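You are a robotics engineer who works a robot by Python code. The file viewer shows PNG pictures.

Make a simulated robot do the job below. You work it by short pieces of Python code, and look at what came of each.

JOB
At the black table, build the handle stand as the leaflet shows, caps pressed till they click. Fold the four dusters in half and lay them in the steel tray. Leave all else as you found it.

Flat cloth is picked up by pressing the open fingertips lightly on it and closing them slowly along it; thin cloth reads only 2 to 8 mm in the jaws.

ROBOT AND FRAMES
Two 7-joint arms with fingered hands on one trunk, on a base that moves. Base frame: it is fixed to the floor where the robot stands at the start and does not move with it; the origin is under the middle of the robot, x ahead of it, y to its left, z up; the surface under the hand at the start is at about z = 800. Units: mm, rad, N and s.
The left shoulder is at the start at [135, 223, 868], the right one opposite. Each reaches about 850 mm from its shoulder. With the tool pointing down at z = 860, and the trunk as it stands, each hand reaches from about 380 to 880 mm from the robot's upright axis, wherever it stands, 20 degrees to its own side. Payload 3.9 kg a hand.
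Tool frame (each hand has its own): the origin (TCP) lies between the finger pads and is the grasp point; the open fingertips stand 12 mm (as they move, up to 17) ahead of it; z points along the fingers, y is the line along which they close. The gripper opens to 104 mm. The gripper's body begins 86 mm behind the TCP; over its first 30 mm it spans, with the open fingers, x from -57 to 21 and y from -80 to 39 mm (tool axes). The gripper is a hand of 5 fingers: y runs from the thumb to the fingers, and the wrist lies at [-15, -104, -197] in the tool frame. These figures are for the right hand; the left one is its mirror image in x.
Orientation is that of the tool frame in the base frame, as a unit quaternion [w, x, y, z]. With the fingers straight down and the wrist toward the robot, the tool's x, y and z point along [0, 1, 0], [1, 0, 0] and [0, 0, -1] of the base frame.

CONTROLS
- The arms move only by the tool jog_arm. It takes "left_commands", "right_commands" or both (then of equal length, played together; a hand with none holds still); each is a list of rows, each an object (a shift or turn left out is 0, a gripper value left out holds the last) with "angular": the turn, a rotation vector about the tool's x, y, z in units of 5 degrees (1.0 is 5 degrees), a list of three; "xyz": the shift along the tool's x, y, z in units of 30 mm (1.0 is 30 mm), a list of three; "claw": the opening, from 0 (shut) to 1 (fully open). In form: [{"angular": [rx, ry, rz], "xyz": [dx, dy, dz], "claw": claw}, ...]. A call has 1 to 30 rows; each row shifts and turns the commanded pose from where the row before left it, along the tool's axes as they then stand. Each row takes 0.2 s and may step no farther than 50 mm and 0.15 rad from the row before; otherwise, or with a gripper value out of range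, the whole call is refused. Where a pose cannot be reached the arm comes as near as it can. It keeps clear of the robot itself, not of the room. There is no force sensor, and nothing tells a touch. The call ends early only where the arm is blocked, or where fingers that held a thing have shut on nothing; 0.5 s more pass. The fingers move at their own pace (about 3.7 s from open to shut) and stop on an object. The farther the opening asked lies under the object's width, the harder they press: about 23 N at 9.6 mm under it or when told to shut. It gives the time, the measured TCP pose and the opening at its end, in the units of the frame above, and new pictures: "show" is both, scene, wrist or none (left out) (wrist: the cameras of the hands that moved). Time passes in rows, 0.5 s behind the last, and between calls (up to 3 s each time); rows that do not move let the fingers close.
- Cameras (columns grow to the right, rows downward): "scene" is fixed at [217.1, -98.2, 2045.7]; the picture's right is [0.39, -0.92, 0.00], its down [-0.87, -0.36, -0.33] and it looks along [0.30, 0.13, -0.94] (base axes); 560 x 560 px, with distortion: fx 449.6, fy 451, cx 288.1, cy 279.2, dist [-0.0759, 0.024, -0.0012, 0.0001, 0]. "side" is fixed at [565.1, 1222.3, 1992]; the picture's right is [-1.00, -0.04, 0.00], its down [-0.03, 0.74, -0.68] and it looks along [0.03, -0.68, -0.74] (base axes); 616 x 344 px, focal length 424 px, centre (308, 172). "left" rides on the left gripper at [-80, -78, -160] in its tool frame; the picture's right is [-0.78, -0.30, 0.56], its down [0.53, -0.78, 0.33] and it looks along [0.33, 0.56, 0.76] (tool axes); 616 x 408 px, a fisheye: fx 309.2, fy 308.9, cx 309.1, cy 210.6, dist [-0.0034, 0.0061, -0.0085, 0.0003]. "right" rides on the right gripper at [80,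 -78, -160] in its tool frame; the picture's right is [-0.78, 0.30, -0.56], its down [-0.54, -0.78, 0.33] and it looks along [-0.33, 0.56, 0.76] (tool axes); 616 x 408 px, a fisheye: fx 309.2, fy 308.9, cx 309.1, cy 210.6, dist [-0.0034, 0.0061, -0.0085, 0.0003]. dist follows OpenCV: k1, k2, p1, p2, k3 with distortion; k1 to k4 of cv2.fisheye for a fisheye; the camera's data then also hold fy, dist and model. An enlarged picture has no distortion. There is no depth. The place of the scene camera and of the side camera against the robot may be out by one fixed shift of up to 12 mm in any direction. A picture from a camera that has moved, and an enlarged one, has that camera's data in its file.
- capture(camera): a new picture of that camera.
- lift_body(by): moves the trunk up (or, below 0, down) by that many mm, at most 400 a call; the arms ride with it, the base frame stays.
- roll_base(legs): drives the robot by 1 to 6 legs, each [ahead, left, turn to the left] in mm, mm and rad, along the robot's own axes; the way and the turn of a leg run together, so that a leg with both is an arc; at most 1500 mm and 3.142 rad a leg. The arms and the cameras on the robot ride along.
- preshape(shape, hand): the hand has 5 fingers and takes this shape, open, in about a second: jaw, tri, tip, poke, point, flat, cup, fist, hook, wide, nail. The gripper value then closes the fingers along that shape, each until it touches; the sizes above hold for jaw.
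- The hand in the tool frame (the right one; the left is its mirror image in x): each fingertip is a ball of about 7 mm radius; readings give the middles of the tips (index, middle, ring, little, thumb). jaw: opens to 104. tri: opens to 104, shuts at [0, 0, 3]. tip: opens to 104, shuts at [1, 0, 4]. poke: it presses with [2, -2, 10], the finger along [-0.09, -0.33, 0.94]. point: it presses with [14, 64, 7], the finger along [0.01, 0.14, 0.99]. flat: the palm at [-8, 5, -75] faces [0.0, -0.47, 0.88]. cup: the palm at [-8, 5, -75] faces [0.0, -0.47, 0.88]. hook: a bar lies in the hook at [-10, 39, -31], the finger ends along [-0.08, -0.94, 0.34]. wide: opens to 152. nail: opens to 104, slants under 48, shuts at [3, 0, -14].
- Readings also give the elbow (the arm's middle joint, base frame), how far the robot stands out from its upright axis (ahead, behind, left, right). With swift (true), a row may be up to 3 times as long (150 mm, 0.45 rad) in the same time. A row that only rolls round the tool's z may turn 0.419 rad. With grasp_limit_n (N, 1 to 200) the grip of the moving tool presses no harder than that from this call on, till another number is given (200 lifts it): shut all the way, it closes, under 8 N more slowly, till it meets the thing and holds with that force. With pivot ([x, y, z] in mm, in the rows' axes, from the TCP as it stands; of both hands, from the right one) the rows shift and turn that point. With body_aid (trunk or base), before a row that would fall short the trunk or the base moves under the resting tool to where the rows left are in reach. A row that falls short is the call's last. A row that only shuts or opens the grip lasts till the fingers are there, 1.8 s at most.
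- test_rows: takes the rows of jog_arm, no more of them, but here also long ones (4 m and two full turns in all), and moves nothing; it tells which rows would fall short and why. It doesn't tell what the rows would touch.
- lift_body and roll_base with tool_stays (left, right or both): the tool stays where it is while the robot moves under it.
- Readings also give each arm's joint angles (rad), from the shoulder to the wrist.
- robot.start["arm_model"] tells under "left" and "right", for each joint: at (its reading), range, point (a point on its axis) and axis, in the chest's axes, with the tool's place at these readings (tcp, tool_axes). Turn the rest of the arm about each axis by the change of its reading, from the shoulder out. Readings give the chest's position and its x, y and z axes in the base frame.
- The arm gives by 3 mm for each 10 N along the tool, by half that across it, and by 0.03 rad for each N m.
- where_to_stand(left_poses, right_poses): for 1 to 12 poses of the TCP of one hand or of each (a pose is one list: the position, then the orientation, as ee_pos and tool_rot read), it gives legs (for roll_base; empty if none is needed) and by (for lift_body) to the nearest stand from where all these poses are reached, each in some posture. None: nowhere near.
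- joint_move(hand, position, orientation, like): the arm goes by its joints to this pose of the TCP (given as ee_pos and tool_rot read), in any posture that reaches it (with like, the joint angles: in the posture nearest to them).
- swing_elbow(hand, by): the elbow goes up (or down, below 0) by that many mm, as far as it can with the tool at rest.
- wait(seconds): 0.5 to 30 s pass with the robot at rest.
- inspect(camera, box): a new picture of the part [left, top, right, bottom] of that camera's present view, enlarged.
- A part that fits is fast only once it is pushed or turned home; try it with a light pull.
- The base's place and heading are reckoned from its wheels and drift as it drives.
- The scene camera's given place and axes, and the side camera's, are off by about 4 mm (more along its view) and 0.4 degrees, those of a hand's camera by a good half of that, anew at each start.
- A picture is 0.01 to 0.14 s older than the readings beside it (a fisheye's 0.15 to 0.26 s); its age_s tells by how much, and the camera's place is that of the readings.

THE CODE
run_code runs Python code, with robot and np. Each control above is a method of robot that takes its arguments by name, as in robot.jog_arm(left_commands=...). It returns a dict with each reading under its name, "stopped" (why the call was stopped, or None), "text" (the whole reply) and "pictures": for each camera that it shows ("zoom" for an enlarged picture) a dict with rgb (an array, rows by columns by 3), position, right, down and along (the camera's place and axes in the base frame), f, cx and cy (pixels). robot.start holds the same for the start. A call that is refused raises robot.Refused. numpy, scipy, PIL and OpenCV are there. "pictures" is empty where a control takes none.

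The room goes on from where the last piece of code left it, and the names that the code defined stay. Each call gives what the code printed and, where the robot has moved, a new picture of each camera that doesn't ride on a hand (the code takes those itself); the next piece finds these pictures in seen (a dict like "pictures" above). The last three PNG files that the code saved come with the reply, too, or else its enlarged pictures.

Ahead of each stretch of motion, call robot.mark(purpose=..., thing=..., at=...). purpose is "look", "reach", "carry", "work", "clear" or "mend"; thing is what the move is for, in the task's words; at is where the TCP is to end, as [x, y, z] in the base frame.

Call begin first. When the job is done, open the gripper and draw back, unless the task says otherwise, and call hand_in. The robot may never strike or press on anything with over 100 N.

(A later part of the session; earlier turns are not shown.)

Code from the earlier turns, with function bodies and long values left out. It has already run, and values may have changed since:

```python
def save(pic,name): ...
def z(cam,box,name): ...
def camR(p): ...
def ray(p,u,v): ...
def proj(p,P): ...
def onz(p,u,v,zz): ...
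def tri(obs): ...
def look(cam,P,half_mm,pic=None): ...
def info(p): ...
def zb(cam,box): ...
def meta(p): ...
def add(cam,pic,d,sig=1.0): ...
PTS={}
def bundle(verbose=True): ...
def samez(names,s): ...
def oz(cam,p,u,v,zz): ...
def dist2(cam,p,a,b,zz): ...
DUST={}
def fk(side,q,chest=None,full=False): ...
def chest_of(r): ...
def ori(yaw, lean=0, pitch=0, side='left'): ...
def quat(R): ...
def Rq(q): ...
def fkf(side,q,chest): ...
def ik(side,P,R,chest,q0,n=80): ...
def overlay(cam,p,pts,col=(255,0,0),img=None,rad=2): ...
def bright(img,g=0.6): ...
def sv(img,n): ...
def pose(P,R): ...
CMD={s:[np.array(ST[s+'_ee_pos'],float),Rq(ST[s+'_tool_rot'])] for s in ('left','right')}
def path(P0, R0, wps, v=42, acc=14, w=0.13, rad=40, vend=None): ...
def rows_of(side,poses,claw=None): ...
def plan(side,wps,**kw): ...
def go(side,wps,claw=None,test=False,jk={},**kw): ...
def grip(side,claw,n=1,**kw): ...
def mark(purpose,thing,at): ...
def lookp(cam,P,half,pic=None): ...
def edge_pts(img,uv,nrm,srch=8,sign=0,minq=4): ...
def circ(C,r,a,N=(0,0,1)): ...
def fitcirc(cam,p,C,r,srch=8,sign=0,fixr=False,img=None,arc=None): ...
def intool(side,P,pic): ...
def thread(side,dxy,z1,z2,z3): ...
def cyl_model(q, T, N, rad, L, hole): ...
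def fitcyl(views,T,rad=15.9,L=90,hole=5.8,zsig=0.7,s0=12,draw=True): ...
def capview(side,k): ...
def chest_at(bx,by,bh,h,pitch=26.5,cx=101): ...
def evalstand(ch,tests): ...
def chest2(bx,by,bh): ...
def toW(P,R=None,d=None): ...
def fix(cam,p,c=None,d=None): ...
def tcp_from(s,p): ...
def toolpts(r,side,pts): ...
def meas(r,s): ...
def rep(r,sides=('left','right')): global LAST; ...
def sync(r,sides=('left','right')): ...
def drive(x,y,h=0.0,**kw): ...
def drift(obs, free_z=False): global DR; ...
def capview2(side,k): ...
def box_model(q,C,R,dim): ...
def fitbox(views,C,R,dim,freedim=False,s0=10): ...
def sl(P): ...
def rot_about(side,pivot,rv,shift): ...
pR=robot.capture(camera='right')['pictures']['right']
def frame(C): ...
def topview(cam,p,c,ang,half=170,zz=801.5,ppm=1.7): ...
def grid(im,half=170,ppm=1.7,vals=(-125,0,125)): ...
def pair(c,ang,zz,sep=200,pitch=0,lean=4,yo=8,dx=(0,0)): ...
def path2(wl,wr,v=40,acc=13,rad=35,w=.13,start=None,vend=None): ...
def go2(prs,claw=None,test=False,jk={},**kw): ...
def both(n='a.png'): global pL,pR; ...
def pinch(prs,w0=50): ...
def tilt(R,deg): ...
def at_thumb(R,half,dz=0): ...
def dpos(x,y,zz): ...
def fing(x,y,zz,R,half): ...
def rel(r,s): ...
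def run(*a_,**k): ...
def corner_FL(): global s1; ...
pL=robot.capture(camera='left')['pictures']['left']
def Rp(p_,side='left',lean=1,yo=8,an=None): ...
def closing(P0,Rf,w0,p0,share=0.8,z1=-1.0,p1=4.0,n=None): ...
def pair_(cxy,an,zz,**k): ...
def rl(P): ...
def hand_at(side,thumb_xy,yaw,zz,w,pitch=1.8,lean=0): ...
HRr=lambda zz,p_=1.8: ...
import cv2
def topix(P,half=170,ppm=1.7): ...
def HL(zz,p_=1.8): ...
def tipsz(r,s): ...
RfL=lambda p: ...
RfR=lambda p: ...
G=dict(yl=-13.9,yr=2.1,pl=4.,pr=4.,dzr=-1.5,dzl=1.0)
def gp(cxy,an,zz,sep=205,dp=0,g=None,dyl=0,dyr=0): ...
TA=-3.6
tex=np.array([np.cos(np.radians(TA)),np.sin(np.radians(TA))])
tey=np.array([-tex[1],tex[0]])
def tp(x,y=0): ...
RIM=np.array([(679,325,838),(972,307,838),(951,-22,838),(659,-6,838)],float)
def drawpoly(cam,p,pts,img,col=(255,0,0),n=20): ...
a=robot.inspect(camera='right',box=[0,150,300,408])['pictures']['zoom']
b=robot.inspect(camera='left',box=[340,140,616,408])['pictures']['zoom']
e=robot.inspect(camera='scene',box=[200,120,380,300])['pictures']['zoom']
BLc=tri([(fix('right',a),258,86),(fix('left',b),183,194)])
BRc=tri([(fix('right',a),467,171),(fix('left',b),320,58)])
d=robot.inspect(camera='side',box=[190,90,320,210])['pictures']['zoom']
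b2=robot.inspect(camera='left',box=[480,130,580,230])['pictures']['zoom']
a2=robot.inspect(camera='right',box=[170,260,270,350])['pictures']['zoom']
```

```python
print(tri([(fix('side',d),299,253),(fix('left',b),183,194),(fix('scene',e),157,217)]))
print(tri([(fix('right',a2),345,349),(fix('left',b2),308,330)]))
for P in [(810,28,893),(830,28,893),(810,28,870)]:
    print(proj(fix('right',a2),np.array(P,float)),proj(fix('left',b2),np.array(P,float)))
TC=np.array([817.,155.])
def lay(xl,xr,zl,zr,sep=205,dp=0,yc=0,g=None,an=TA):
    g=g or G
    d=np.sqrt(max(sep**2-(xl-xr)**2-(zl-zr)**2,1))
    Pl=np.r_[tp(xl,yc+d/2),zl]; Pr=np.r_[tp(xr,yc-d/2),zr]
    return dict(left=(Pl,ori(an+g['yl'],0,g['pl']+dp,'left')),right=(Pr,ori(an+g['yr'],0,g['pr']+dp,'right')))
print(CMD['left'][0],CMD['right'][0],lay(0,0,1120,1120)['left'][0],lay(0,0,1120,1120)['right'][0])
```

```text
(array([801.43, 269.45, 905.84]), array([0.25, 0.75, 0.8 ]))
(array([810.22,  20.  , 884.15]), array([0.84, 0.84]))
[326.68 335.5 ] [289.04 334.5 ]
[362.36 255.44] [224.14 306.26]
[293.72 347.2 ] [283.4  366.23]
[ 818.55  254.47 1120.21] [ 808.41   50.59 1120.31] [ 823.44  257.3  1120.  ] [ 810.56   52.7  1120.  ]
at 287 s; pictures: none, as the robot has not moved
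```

```python
w=[lay(8,-5,1050,1066,yc=-2),lay(18,1,1014,1030,yc=-2),lay(136,134,896,912,yc=-2)]
go2(w,claw=0,test=True,v=22,acc=7,rad=25)
mark('work','grey duster',w[-1]['left'][0])
r=go2(w,claw=0,v=22,acc=7,rad=25)
r=robot.wait(seconds=0.5)
both('h1.png')
```

```text
every row is in reach
left fingertips at the last pose, as now bent (base frame): [[965.0, 233.0, 891.0], [956.0, 258.0, 897.0], [956.0, 272.0, 961.0], [958.0, 284.0, 966.0], [956.0, 242.0, 896.0]]
right fingertips at the last pose, as now bent (base frame): [[952.0, 49.0, 908.0], [949.0, 31.0, 910.0], [933.0, 17.0, 977.0], [930.0, 5.0, 981.0], [940.0, 42.0, 911.0]] rows 16
t 291.2 stopped None chest [233.7, 197.0, 1113.6] base [228.9, 196.4, 0.016]
left [959.03 245.94 895.81] meas-cmd [ 0.01 -0.51 -0.19] [-0.06 -0.09  0.07] open 0.7 q [1.552, 0.155, -1.382, 0.824, 1.105, -0.942, 0.414] elb [590.0, 459.0, 1077.0]
right [944.2   42.56 911.71] meas-cmd [ 0.   -0.04 -0.29] [-0.04 -0.13  0.19] open 5.3 q [1.712, 0.473, -1.682, 1.162, -2.046, 0.998, -2.234] elb [578.0, -150.0, 1122.0]
at 292 s; pictures: scene, side, h1.png
```

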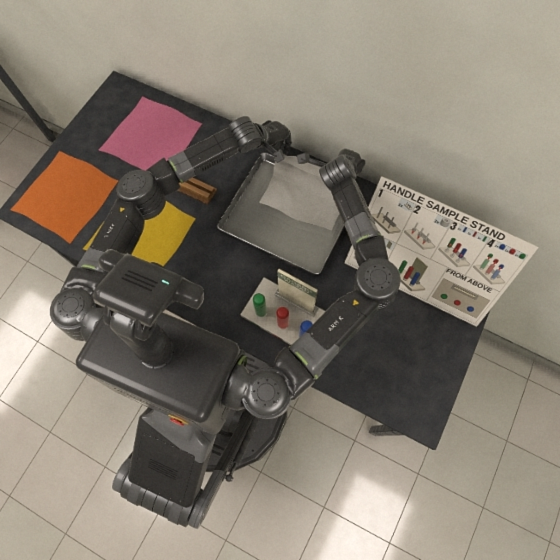

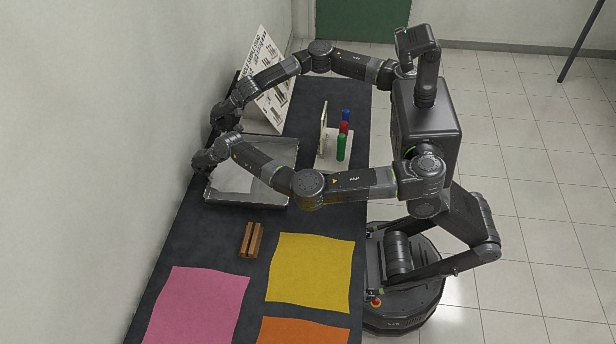

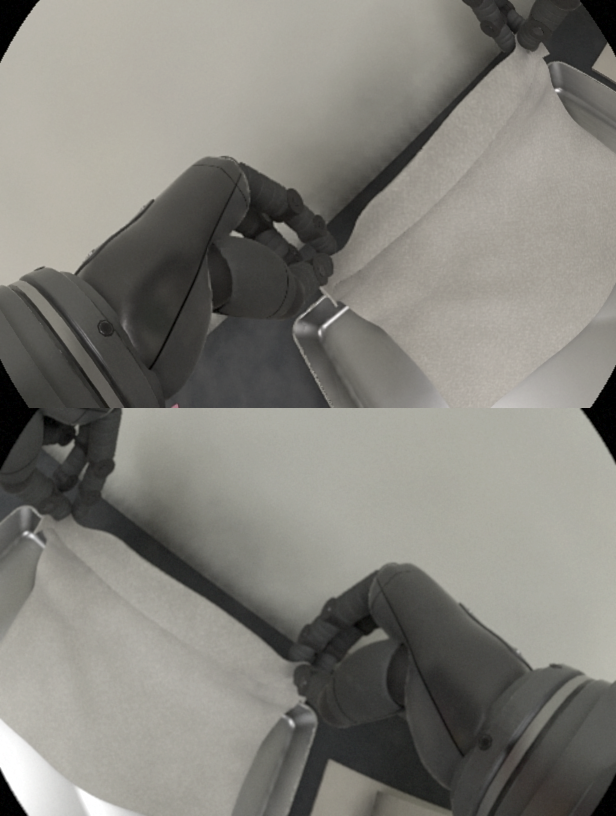

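```python
e=robot.inspect(camera='scene',box=[215,130,375,290])['pictures']['zoom']; sv(bright(e['rgb'],1.2),'zc.png')
d=robot.inspect(camera='side',box=[190,110,310,215])['pictures']['zoom']; sv(bright(d['rgb'],1.2),'zd.png')
TC3=np.r_[TC,803.]
def trayview(cam,p,zz=804,half=190): return grid(topview(cam,p,TC3,np.radians(TA),half=half,zz=zz,ppm=1.6),half=half,ppm=1.6)
sv(np.hstack([bright(trayview('scene',e),1.2),bright(trayview('left',pL),1.2)]),'t.png')
```

```text
at 292 s; pictures: zc.png, zd.png, t.png
```

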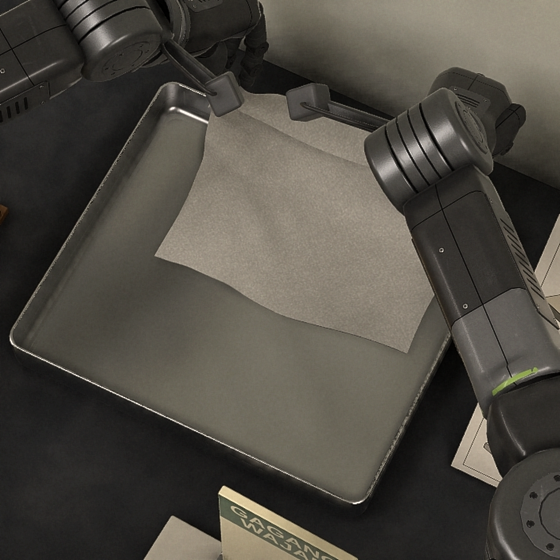

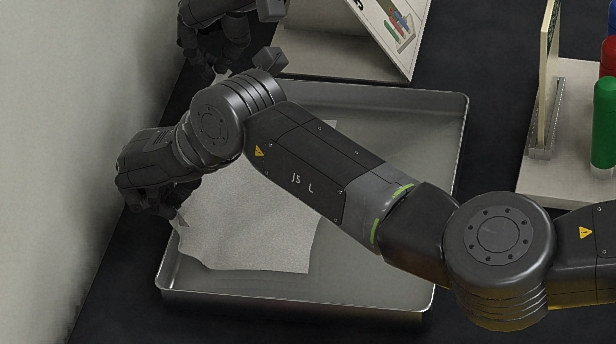

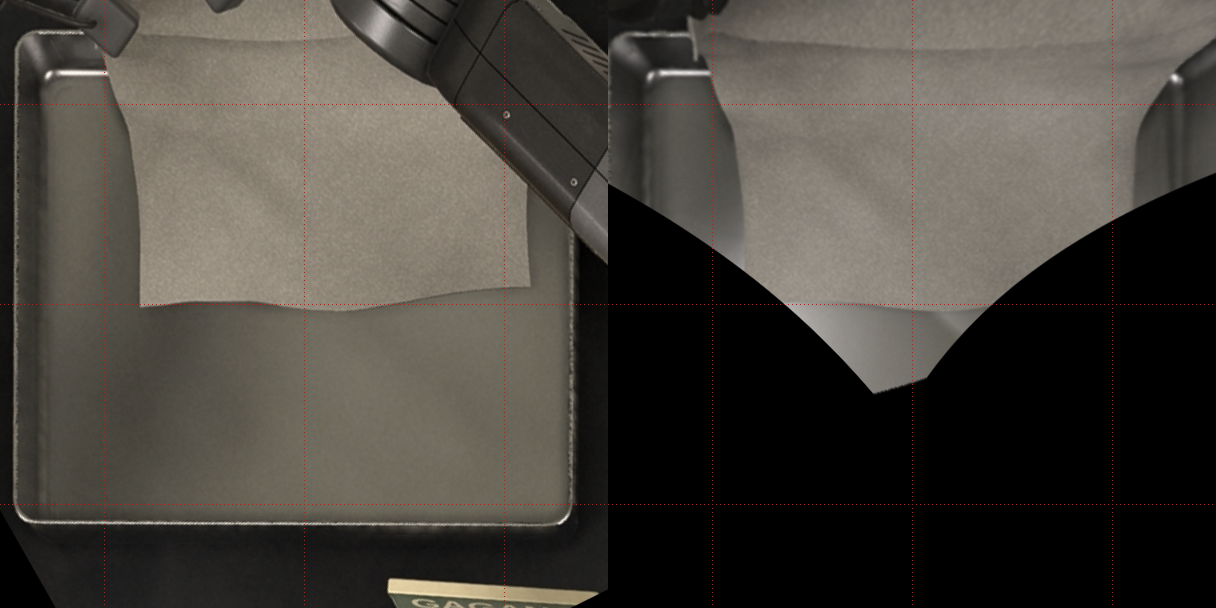

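```python
w=[lay(85,82,880,888,yc=-11,dp=-8),lay(33,30,846,846,yc=-17,dp=-16)]
go2(w,claw=0,test=True,v=20,acc=7,rad=25)
mark('work','grey duster',w[-1]['left'][0])
r=go2(w,claw=0,v=20,acc=7,rad=25)
r=robot.wait(seconds=0.5)
both('h1.png')
sv(np.hstack([bright(trayview('left',pL),1.2),bright(trayview('right',pR),1.2)]),'t.png')
```

```text
every row is in reach
left fingertips at the last pose, as now bent (base frame): [[860.0, 225.0, 838.0], [853.0, 249.0, 848.0], [870.0, 258.0, 911.0], [873.0, 270.0, 916.0], [852.0, 233.0, 845.0]]
right fingertips at the last pose, as now bent (base frame): [[846.0, 40.0, 839.0], [844.0, 22.0, 842.0], [846.0, 8.0, 910.0], [845.0, -4.0, 915.0], [835.0, 33.0, 846.0]] rows 9
t 293.9 stopped None chest [233.1, 196.9, 1114.2] base [228.9, 196.4, 0.016]
left [854.42 237.71 845.51] meas-cmd [-0.88 -0.54 -0.49] [0.27 0.2  0.2 ] open 0.7 q [1.51, 0.237, -1.452, 1.126, 1.157, -1.215, 0.6] elb [583.0, 486.0, 1063.0]
right [839.28  33.34 845.01] meas-cmd [-0.16 -0.53 -0.99] [ 0.09  0.26 -0.07] open 5.3 q [1.653, 0.606, -1.707, 1.421, -1.916, 1.157, -2.18] elb [558.0, -189.0, 1105.0]
at 295 s; pictures: scene, side, h1.png, t.png
```

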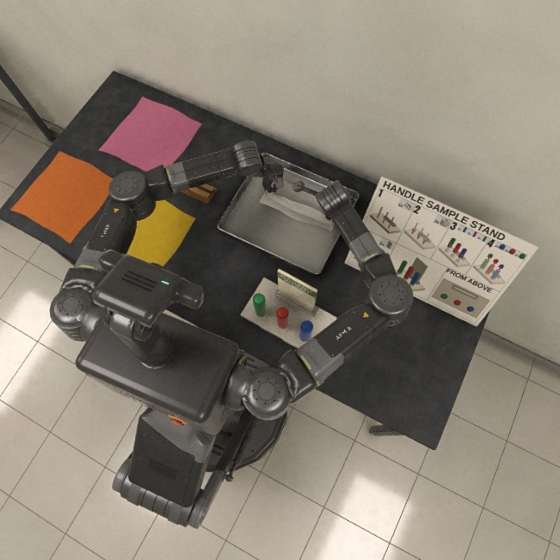

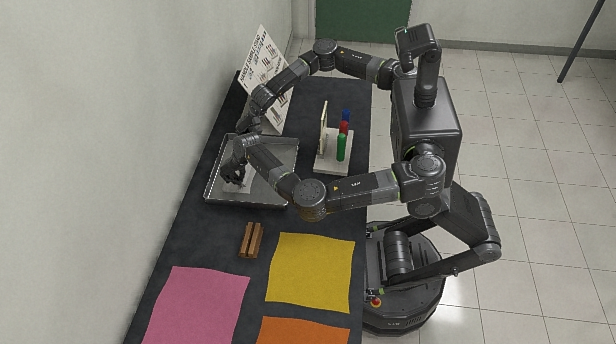

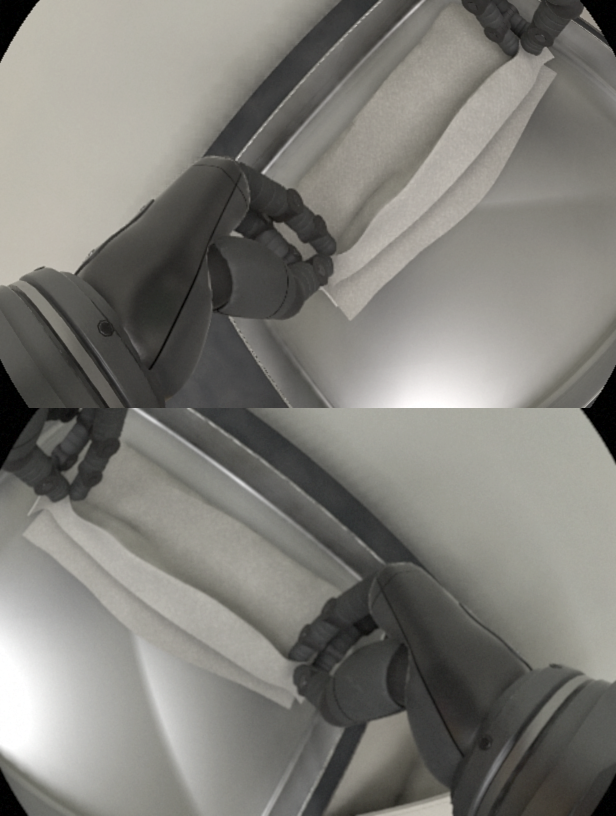

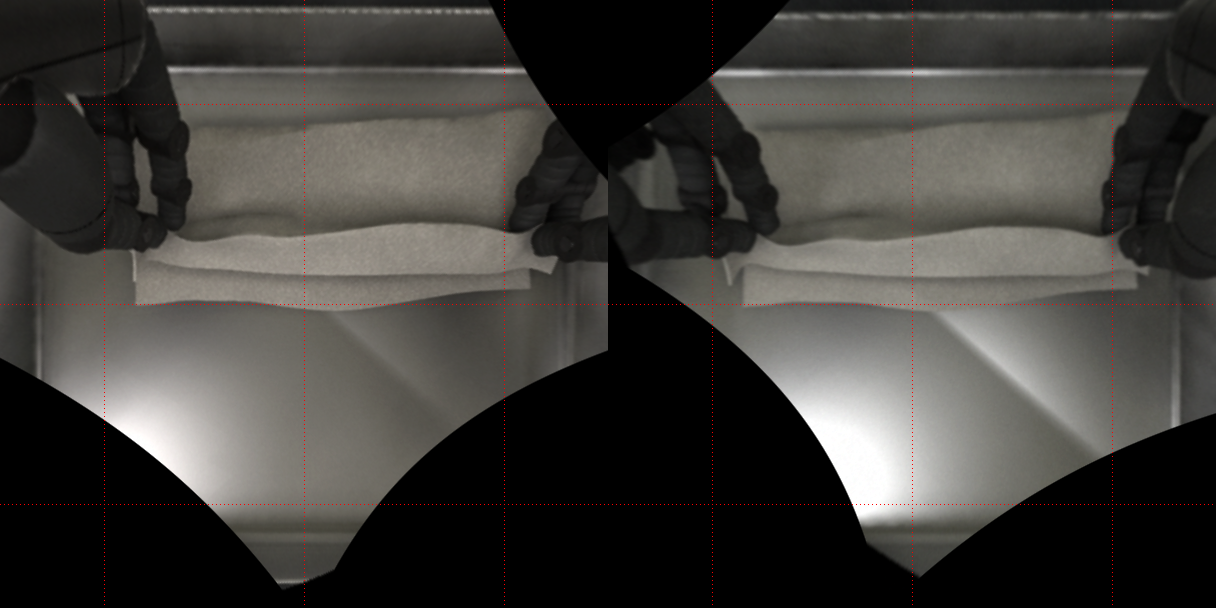

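```python
def tt(P): 
    d=np.array(P[:2])-TC; return np.round([d@tex,d@tey,P[2]],1)
for o in [[('left',pL,337,305),('right',pR,28,106)],[('left',pL,554,57),('right',pR,302,294)],[('left',pL,351,320),('right',pR,22,126)],[('left',pL,557,71),('right',pR,291,301)]]:
    P,e_=tri([(fix(c_,p_),u,v) for c_,p_,u,v in o]); print(tt(P),e_)
print(tt(meas(r,'left')[0]),tt(meas(r,'right')[0]))
a=robot.inspect(camera='right',box=[10,60,130,180])['pictures']['zoom']
b=robot.inspect(camera='left',box=[480,0,590,110])['pictures']['zoom']
sv(np.hstack([bright(a['rgb'],1.),bright(b['rgb'],1.)]),'za.png')
a1=robot.inspect(camera='right',box=[230,220,350,340])['pictures']['zoom']
b1=robot.inspect(camera='left',box=[290,220,410,340])['pictures']['zoom']
sv(np.hstack([bright(b1['rgb'],1.),bright(a1['rgb'],1.)]),'zb.png')
```

```text
[  8.5  92.6 834.3] [0.23 0.23]
[  15.2 -138.2  823.8] [0.77 0.77]
[ -1.9 101.7 809.8] [0.07 0.07]
[   9.6 -140.6  807.8] [0.08 0.08]
[ 32.5  84.9 846. ] [  30.1 -120.1  845.2]
at 295 s; pictures: za.png, zb.png
```

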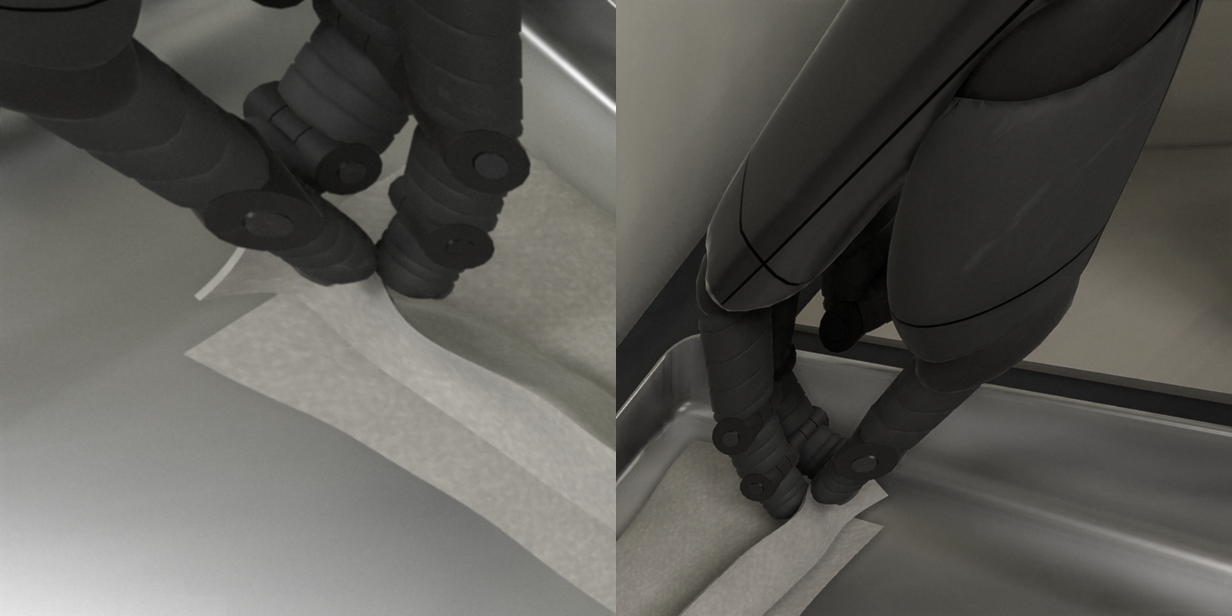

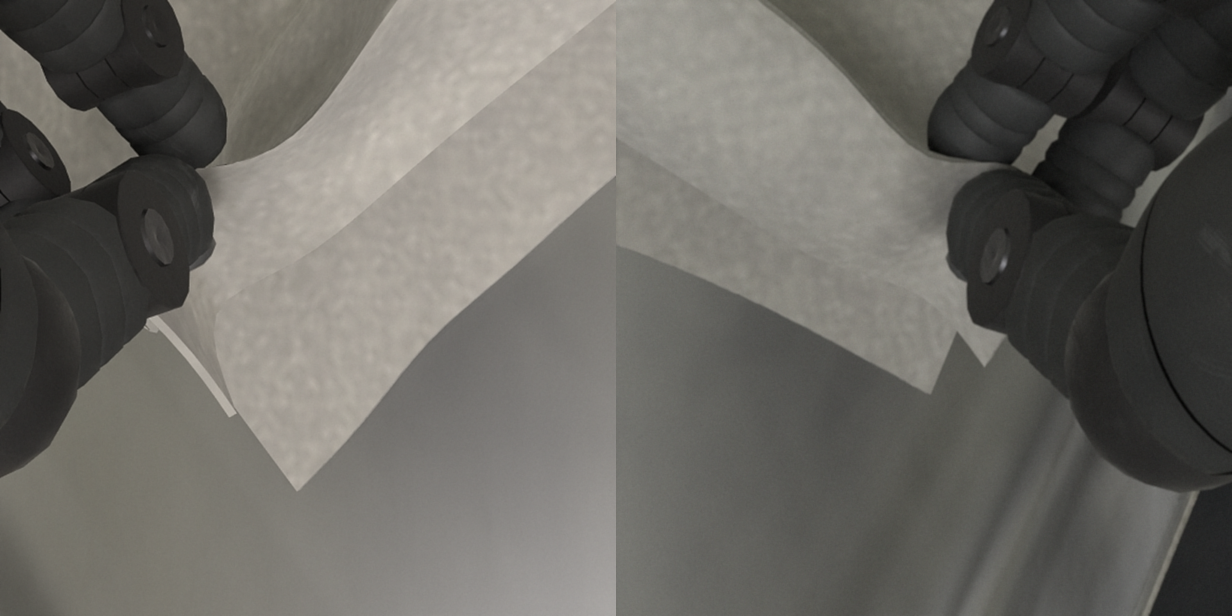

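```python
q=lay(23,28,825,826,sep=208,yc=-15,dp=-14)
go2([q],claw=0,test=False,v=10,acc=5)
mark('clear','grey duster',q['left'][0]+[0,0,60])
rows=[lay(23,28,825+d,826+d,sep=208,yc=-15,dp=-14+p_) for d,p_ in [(0,0),(.5,1),(1,2),(2,3),(4,4),(8,4),(18,4),(34,4),(52,4),(64,4),(70,4)]]
cl=[6,12,18,24,28,30,30,30,30,30,30]
r=run(L=[x['left'] for x in rows],R=[x['right'] for x in rows],cl=cl,cr=cl)
both('h1.png')
sv(np.hstack([bright(trayview('left',pL,808),1.2),bright(trayview('right',pR,808),1.2)]),'t.png')
```

```text
t 295.8 stopped None chest [232.9, 197.0, 1114.3] base [228.9, 196.4, 0.016]
left [845.13 242.23 825.21] meas-cmd [-0.41 -0.12  0.21] [0.05 0.09 0.08] open 0.7 q [1.484, 0.291, -1.497, 1.223, 1.11, -1.15, 0.674] elb [578.0, 503.0, 1055.0]
right [837.28  34.24 826.01] meas-cmd [-0.19 -0.27  0.01] [-0.21 -0.01 -0.04] open 5.3 q [1.637, 0.614, -1.751, 1.459, -1.984, 1.1, -2.112] elb [557.0, -191.0, 1100.0]
t 299.0 stopped None chest [232.9, 196.9, 1114.3] base [228.9, 196.4, 0.016]
left [845.23 241.83 894.51] meas-cmd [-0.32 -0.52 -0.49] [-0.05  0.24  0.14] open 29.4 q [1.564, 0.339, -1.431, 1.333, 1.112, -1.227, 0.709] elb [577.0, 518.0, 1082.0]
right [837.58  34.04 895.61] meas-cmd [ 0.11 -0.47 -0.39] [ 0.17  0.08 -0.06] open 28.4 q [1.742, 0.661, -1.703, 1.553, -1.97, 1.18, -2.096] elb [548.0, -204.0, 1129.0]
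at 299 s; pictures: scene, side, h1.png, t.png
```

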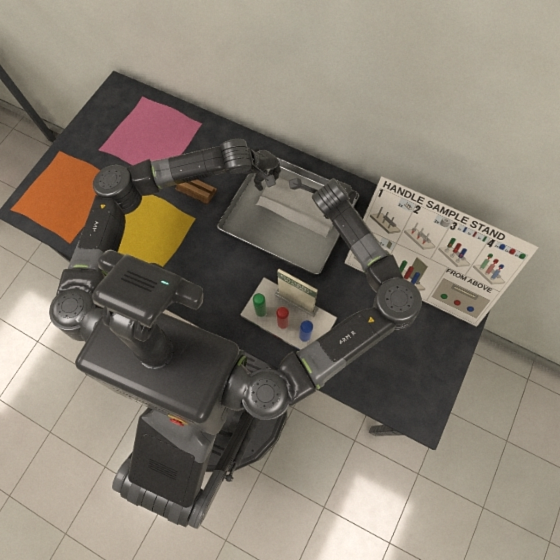

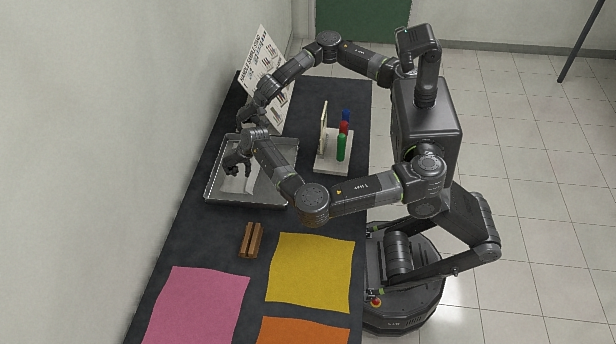

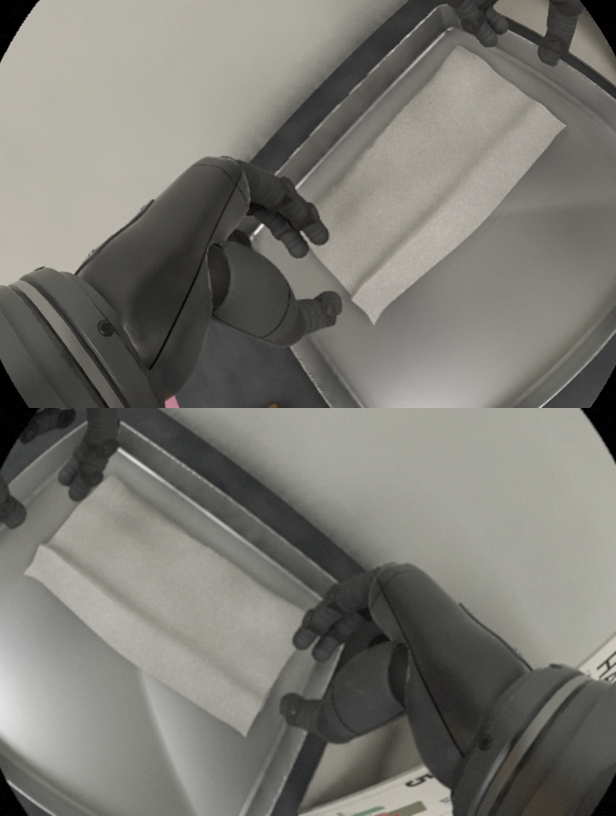

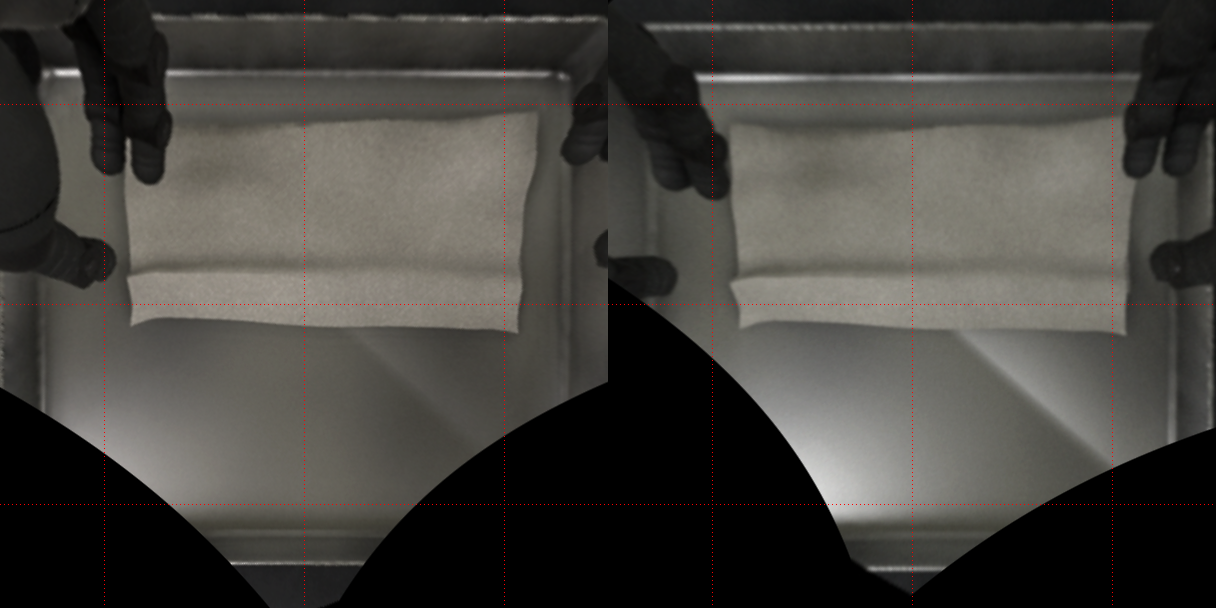

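```python
a=robot.inspect(camera='right',box=[15,100,125,210])['pictures']['zoom']
b=robot.inspect(camera='left',box=[480,60,590,170])['pictures']['zoom']
sv(np.hstack([bright(a['rgb'],1.3),bright(b['rgb'],1.3)]),'za.png')
a1=robot.inspect(camera='right',box=[200,230,310,340])['pictures']['zoom']
b1=robot.inspect(camera='left',box=[320,230,430,340])['pictures']['zoom']
sv(np.hstack([bright(b1['rgb'],1.3),bright(a1['rgb'],1.3)]),'zb.png')
d=robot.inspect(camera='side',box=[200,130,300,210])['pictures']['zoom']; sv(bright(d['rgb'],1.2),'zd.png')
```

```text
at 299 s; pictures: za.png, zb.png, zd.png
```

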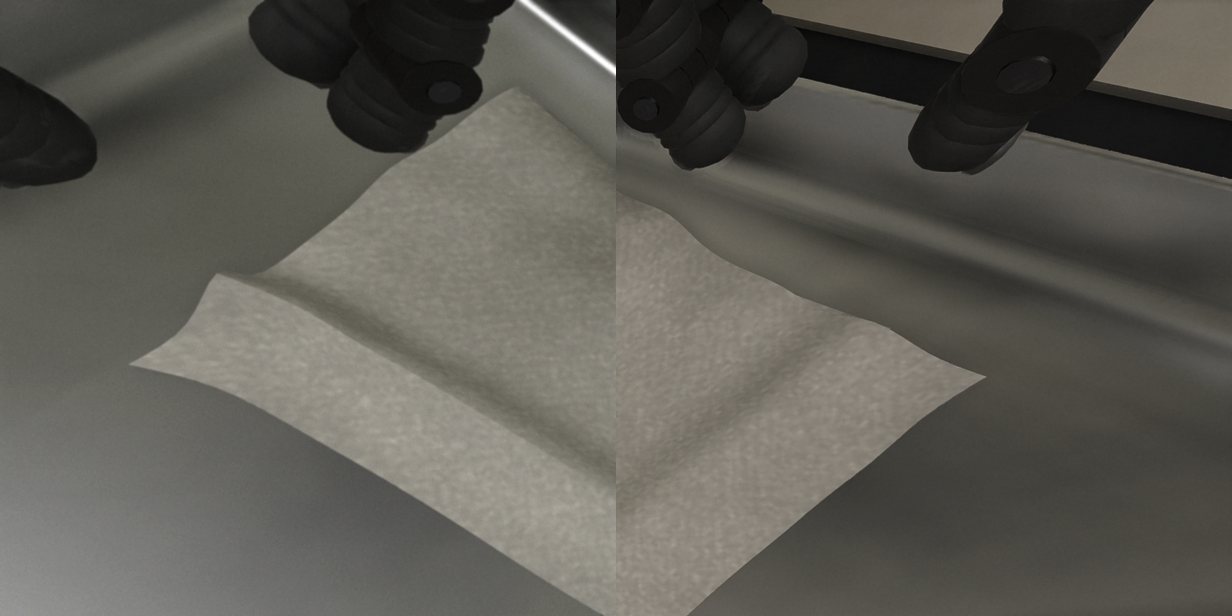

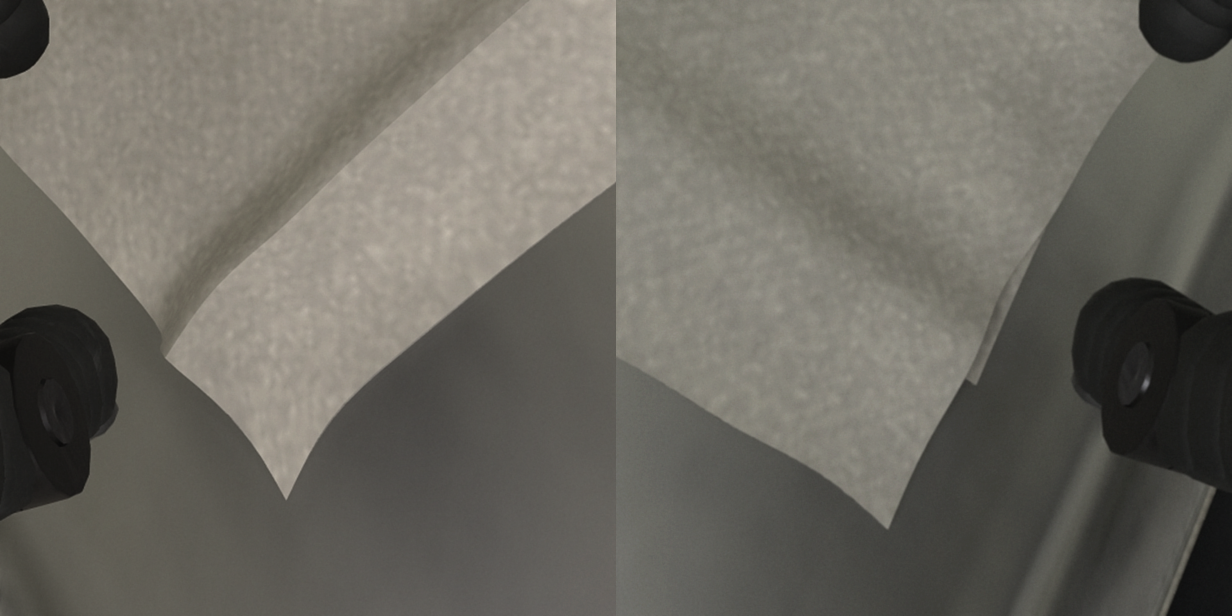

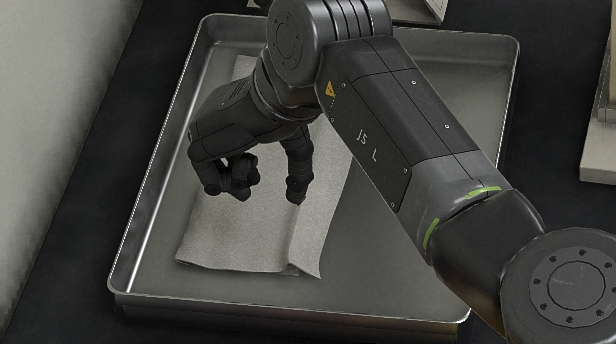

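```python
for nm,o in [('L ridge',[('right',a,217,273),('left',b1,164,355)]),('L top',[('right',a,130,364),('left',b1,287,499)]),('R top',[('left',b,370,377),('right',a1,272,529)]),('R ridge',[('left',b,262,324),('right',a1,366,335)]),('L ridge s',[('right',a,217,273),('side',d,289,262)]),('L top s',[('right',a,130,364),('side',d,320,279)]),('L fold',[('right',a,515,88),('side',d,176,258)])]:
    P,e_=tri([(fix(c_,p_),u,v) for c_,p_,u,v in o]); print(nm,tt(P),e_)
print('R bottom',tt(oz('right',a1,361,385,807)),'L bottom',tt(oz('side',d,298,277,807)))
d2=robot.inspect(camera='side',box=[225,180,265,202])['pictures']['zoom']; sv(bright(d2['rgb'],1.2),'zd.png')
```

```text
L ridge [ 11.1 105.  822.8] [0.96 0.96]
L top [-14.9 108.4 806.3] [0.79 0.79]
R top [ -19.1 -135.7  804.5] [0.48 0.48]
R ridge [  11.4 -132.5  813.2] [2. 2.]
L ridge s [ 10.2 104.3 823.2] [0.14 0.14]
L top s [-15.4 107.4 807.8] [0.39 0.39]
L fold [106.2 106.1 818.2] [0.88 0.88]
R bottom [   7.  -137.8  807. ] L bottom [  4.  106.5 807. ]
at 299 s; pictures: zd.png
```

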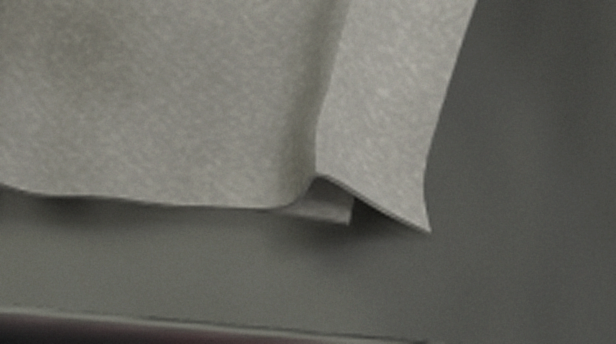

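```python
G=dict(yl=-8,yr=6,pl=1.,pr=4.5,dzr=0,dzl=0)
def hp(side,x,y,zz,p): return (np.r_[tp(x,y),zz],ori(TA+(G['yl'] if side=='left' else G['yr']),0,p,side))
w=[dict(left=hp('left',13,87,835,1),right=hp('right',9,-117,832,4.5)),dict(left=hp('left',13,87,821.5,1),right=hp('right',9,-117,817,4.5))]
mark('mend','grey duster',w[-1]['left'][0])
r=go2(w,claw=24,v=18,acc=6,rad=10)
for s in('left','right'): print(s,meas(r,s)[0]-CMD[s][0],[tt(x) for x in tipsz(r,s)])
both('h1.png')
```

```text
t 301.1 stopped None chest [231.7, 197.0, 1114.7] base [228.9, 196.4, 0.016]
left [834.12 241.05 821.31] meas-cmd [-1.31  0.03 -0.19] [ 0.1   0.01 -0.19] open 23.8 q [1.429, 0.386, -1.52, 1.475, 0.805, -1.11, 1.014] elb [565.0, 533.0, 1040.0]
right [819.09  37.67 818.61] meas-cmd [0.45 0.01 1.61] [0.14 0.2  0.11] open 24.1 q [1.578, 0.738, -1.777, 1.738, -2.396, 1.007, -1.85] elb [532.0, -225.0, 1085.0]
left [-1.31  0.03 -0.19] [array([ 29.7,  75.1, 817.9]), array([ 31.5,  94. , 818.6]), array([ -8. ,  90.4, 818.2])]
right [0.45 0.01 1.61] [array([  28.3, -107. ,  816.1]), array([  30. , -124.6,  815.6]), array([  -9.8, -118.6,  814.1])]
at 301 s; pictures: scene, side, h1.png
```

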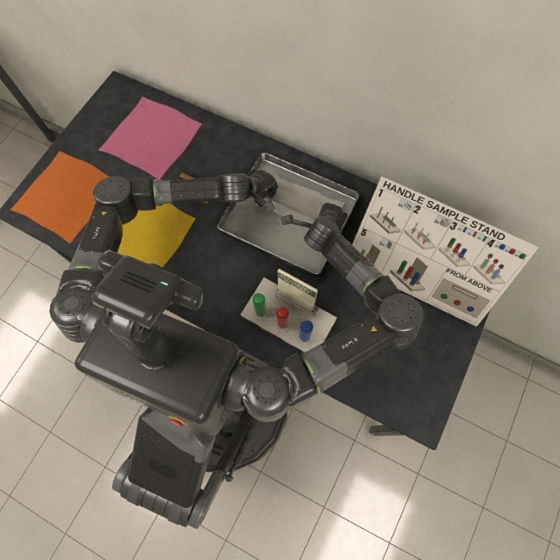

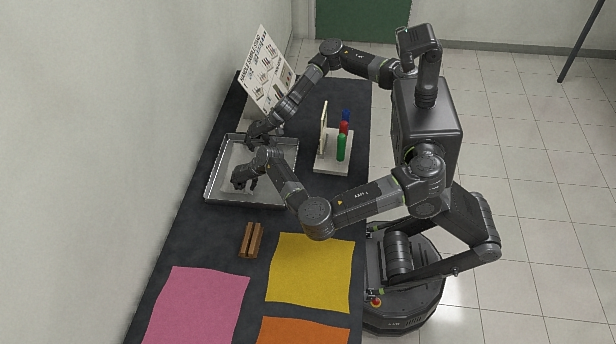

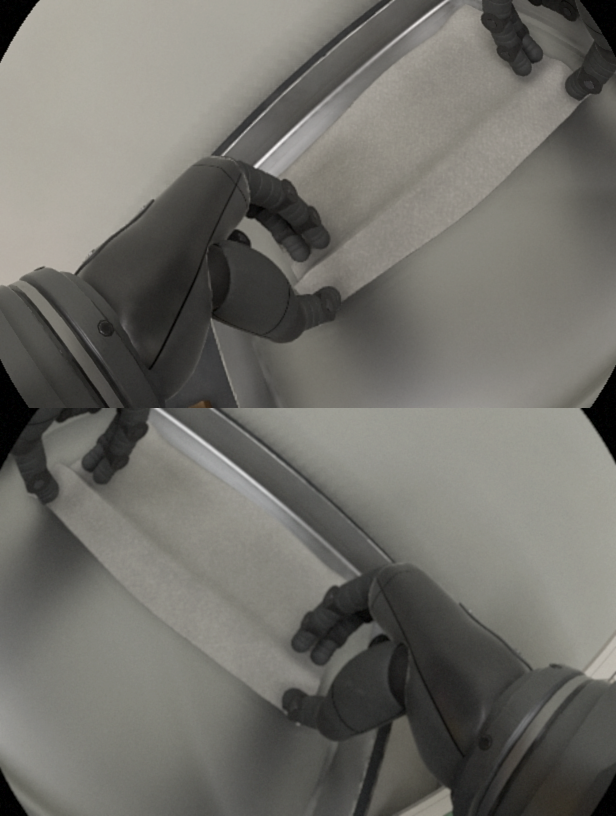

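```python
RfL=lambda p:ori(TA+G['yl'],0,p,'left'); RfR=lambda p:ori(TA+G['yr'],0,p,'right')
pl,cl_=closing(CMD['left'][0]+[0,0,-1.5],RfL,24,1,share=.55,z1=-2,p1=3)
pr,cr_=closing(CMD['right'][0]+[0,0,.5],RfR,24,4.5,share=.68,z1=-.8,p1=6)
print(len(pl),len(pr),[tt(p[0]) for p in pl][-1],[tt(p[0]) for p in pr][-1])
r=run(L=pl,R=pr,cl=list(cl_),cr=list(cr_))
for s in('left','right'): print(s,meas(r,s)[0]-CMD[s][0],[tt(x) for x in tipsz(r,s)])
both('h1.png')
```

```text
7 7 [ 19.5  86.1 818. ] [  17.1 -116.1  816.7]
t 303.0 stopped None chest [231.8, 196.8, 1114.7] base [228.9, 196.4, 0.016]
left [841.02 239.24 820.11] meas-cmd [-0.88 -0.45  2.11] [-0.07  0.32 -0.19] open 0.0 q [1.419, 0.384, -1.518, 1.464, 0.771, -1.082, 1.025] elb [565.0, 532.0, 1037.0]
right [826.39  37.86 817.31] meas-cmd [-0.4  -0.15  0.61] [0.18 0.17 0.27] open 5.0 q [1.566, 0.733, -1.773, 1.726, -2.436, 0.99, -1.834] elb [533.0, -224.0, 1082.0]
left [-0.88 -0.45  2.11] [array([ 20.8,  76.4, 816.7]), array([ 21.9,  93.1, 815.2]), array([  8.6,  85.9, 815. ])]
right [-0.4  -0.15  0.61] [array([  23.6, -106.2,  815.1]), array([  24.4, -126.4,  815. ]), array([  13.6, -115.6,  816.3])]
at 304 s; pictures: scene, side, h1.png
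```

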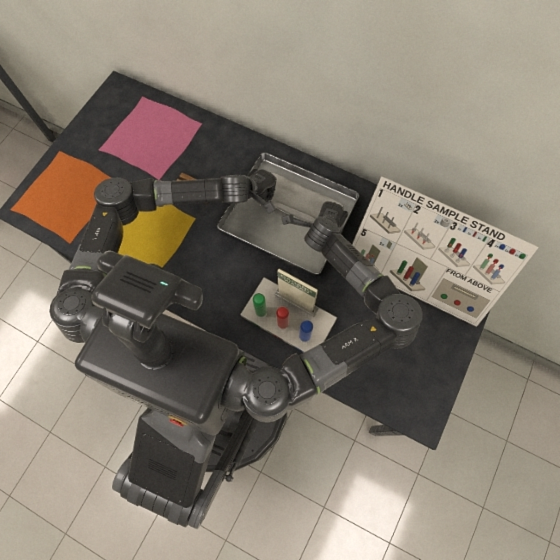

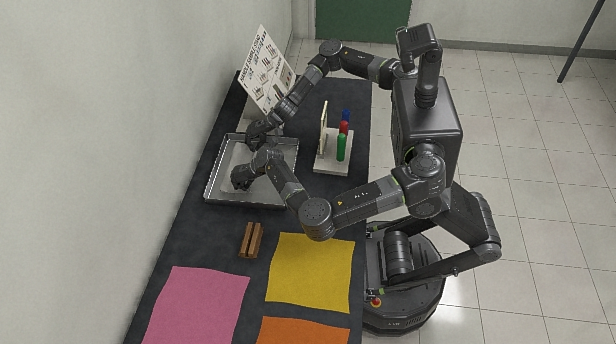

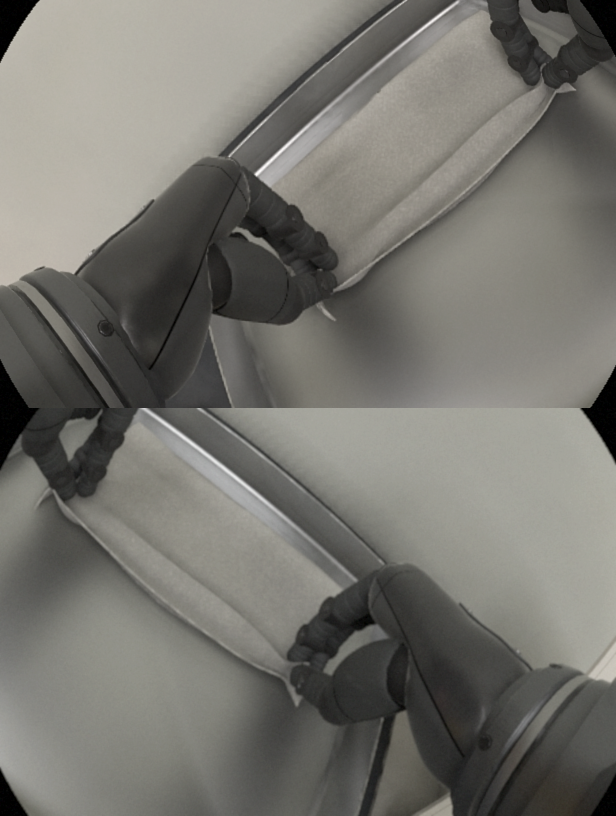

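```python
a=robot.inspect(camera='right',box=[20,50,120,150])['pictures']['zoom']
b=robot.inspect(camera='left',box=[490,40,590,140])['pictures']['zoom']
sv(np.hstack([bright(a['rgb'],1.),bright(b['rgb'],1.)]),'za.png')
a1=robot.inspect(camera='right',box=[230,210,340,320])['pictures']['zoom']
b1=robot.inspect(camera='left',box=[290,225,400,335])['pictures']['zoom']
sv(np.hstack([bright(b1['rgb'],1.),bright(a1['rgb'],1.)]),'zb.png')
d2=robot.inspect(camera='side',box=[215,170,271,202])['pictures']['zoom']; sv(bright(d2['rgb'],1.),'zd.png')
print(r['left_fingertips'],r['right_fingertips'])
```

```text
[[-8.8, 3.3, 3.6], [7.9, 1.9, 5.0], [24.8, -7.0, -56.2], [37.1, -8.2, -61.8], [-1.1, -10.2, 4.6]] [[9.3, 7.7, 3.0], [-10.9, 6.2, 2.9], [-24.3, -6.1, -64.1], [-36.3, -5.6, -69.5], [1.1, -3.1, 0.7]]
at 304 s; pictures: za.png, zb.png, zd.png
```

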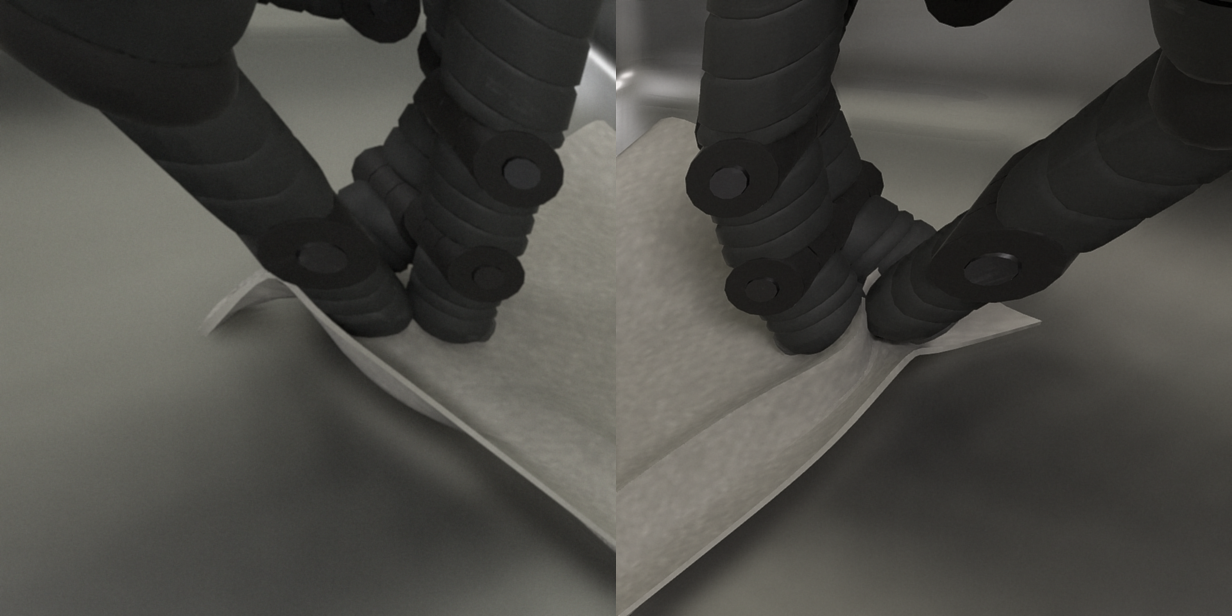

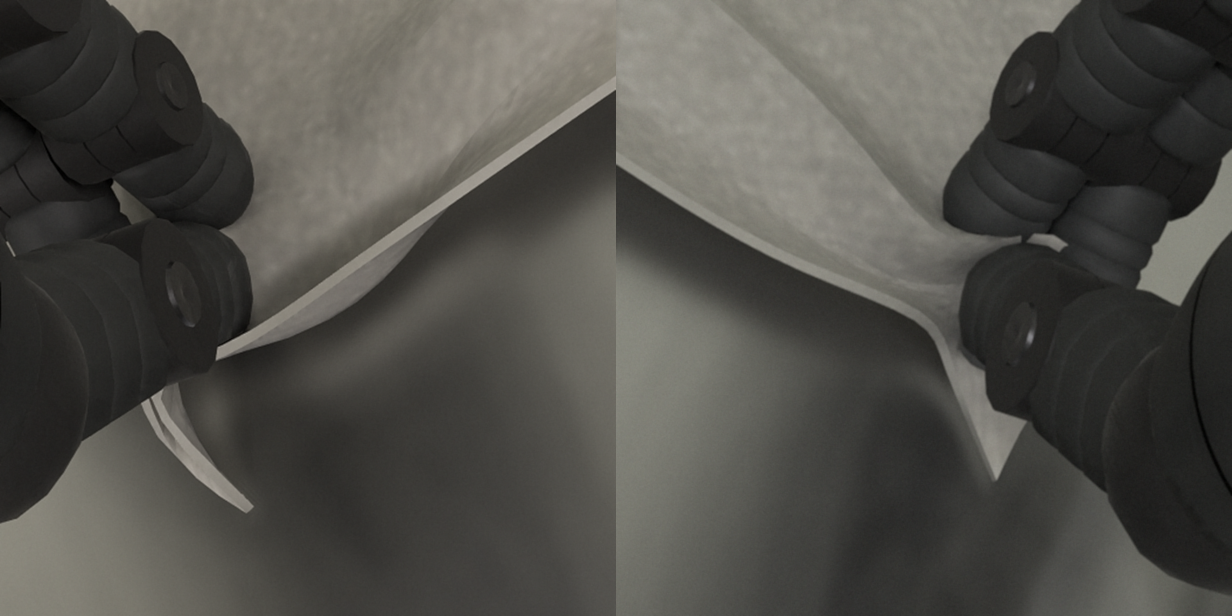

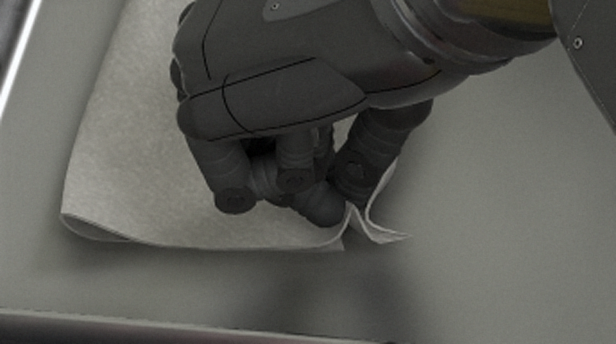

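```python
PL1,RL1=CMD['left']; PR1,RR1=CMD['right']
d3=lambda dx,dz: np.r_[tex*dx,dz]
st=[(0,4),(3,11),(9,20),(15,28),(18,32)]
r=run(L=[(PL1+d3(*s),RL1) for s in st],R=[(PR1+d3(*s),RR1) for s in st],cl=0,cr=0)
both('h1.png')
d2=robot.inspect(camera='side',box=[205,160,281,203])['pictures']['zoom']; sv(bright(d2['rgb'],1.),'zd.png')
sv(np.hstack([bright(trayview('left',pL,808),1.2),bright(trayview('right',pR,808),1.2)]),'t.png')
```

```text
t 305.2 stopped None chest [232.7, 196.9, 1114.0] base [228.9, 196.4, 0.016]
left [859.52 238.   850.41] meas-cmd [-0.35 -0.55  0.41] [ 0.06 -0.02 -0.19] open 0.0 q [1.485, 0.36, -1.508, 1.408, 0.843, -1.093, 0.969] elb [572.0, 524.0, 1056.0]
right [844.88  35.93 848.81] meas-cmd [ 0.13 -0.95  0.11] [0.1  0.08 0.27] open 1.0 q [1.642, 0.719, -1.773, 1.679, -2.33, 0.988, -1.906] elb [538.0, -220.0, 1101.0]
at 305 s; pictures: scene, side, h1.png, zd.png, t.png
```

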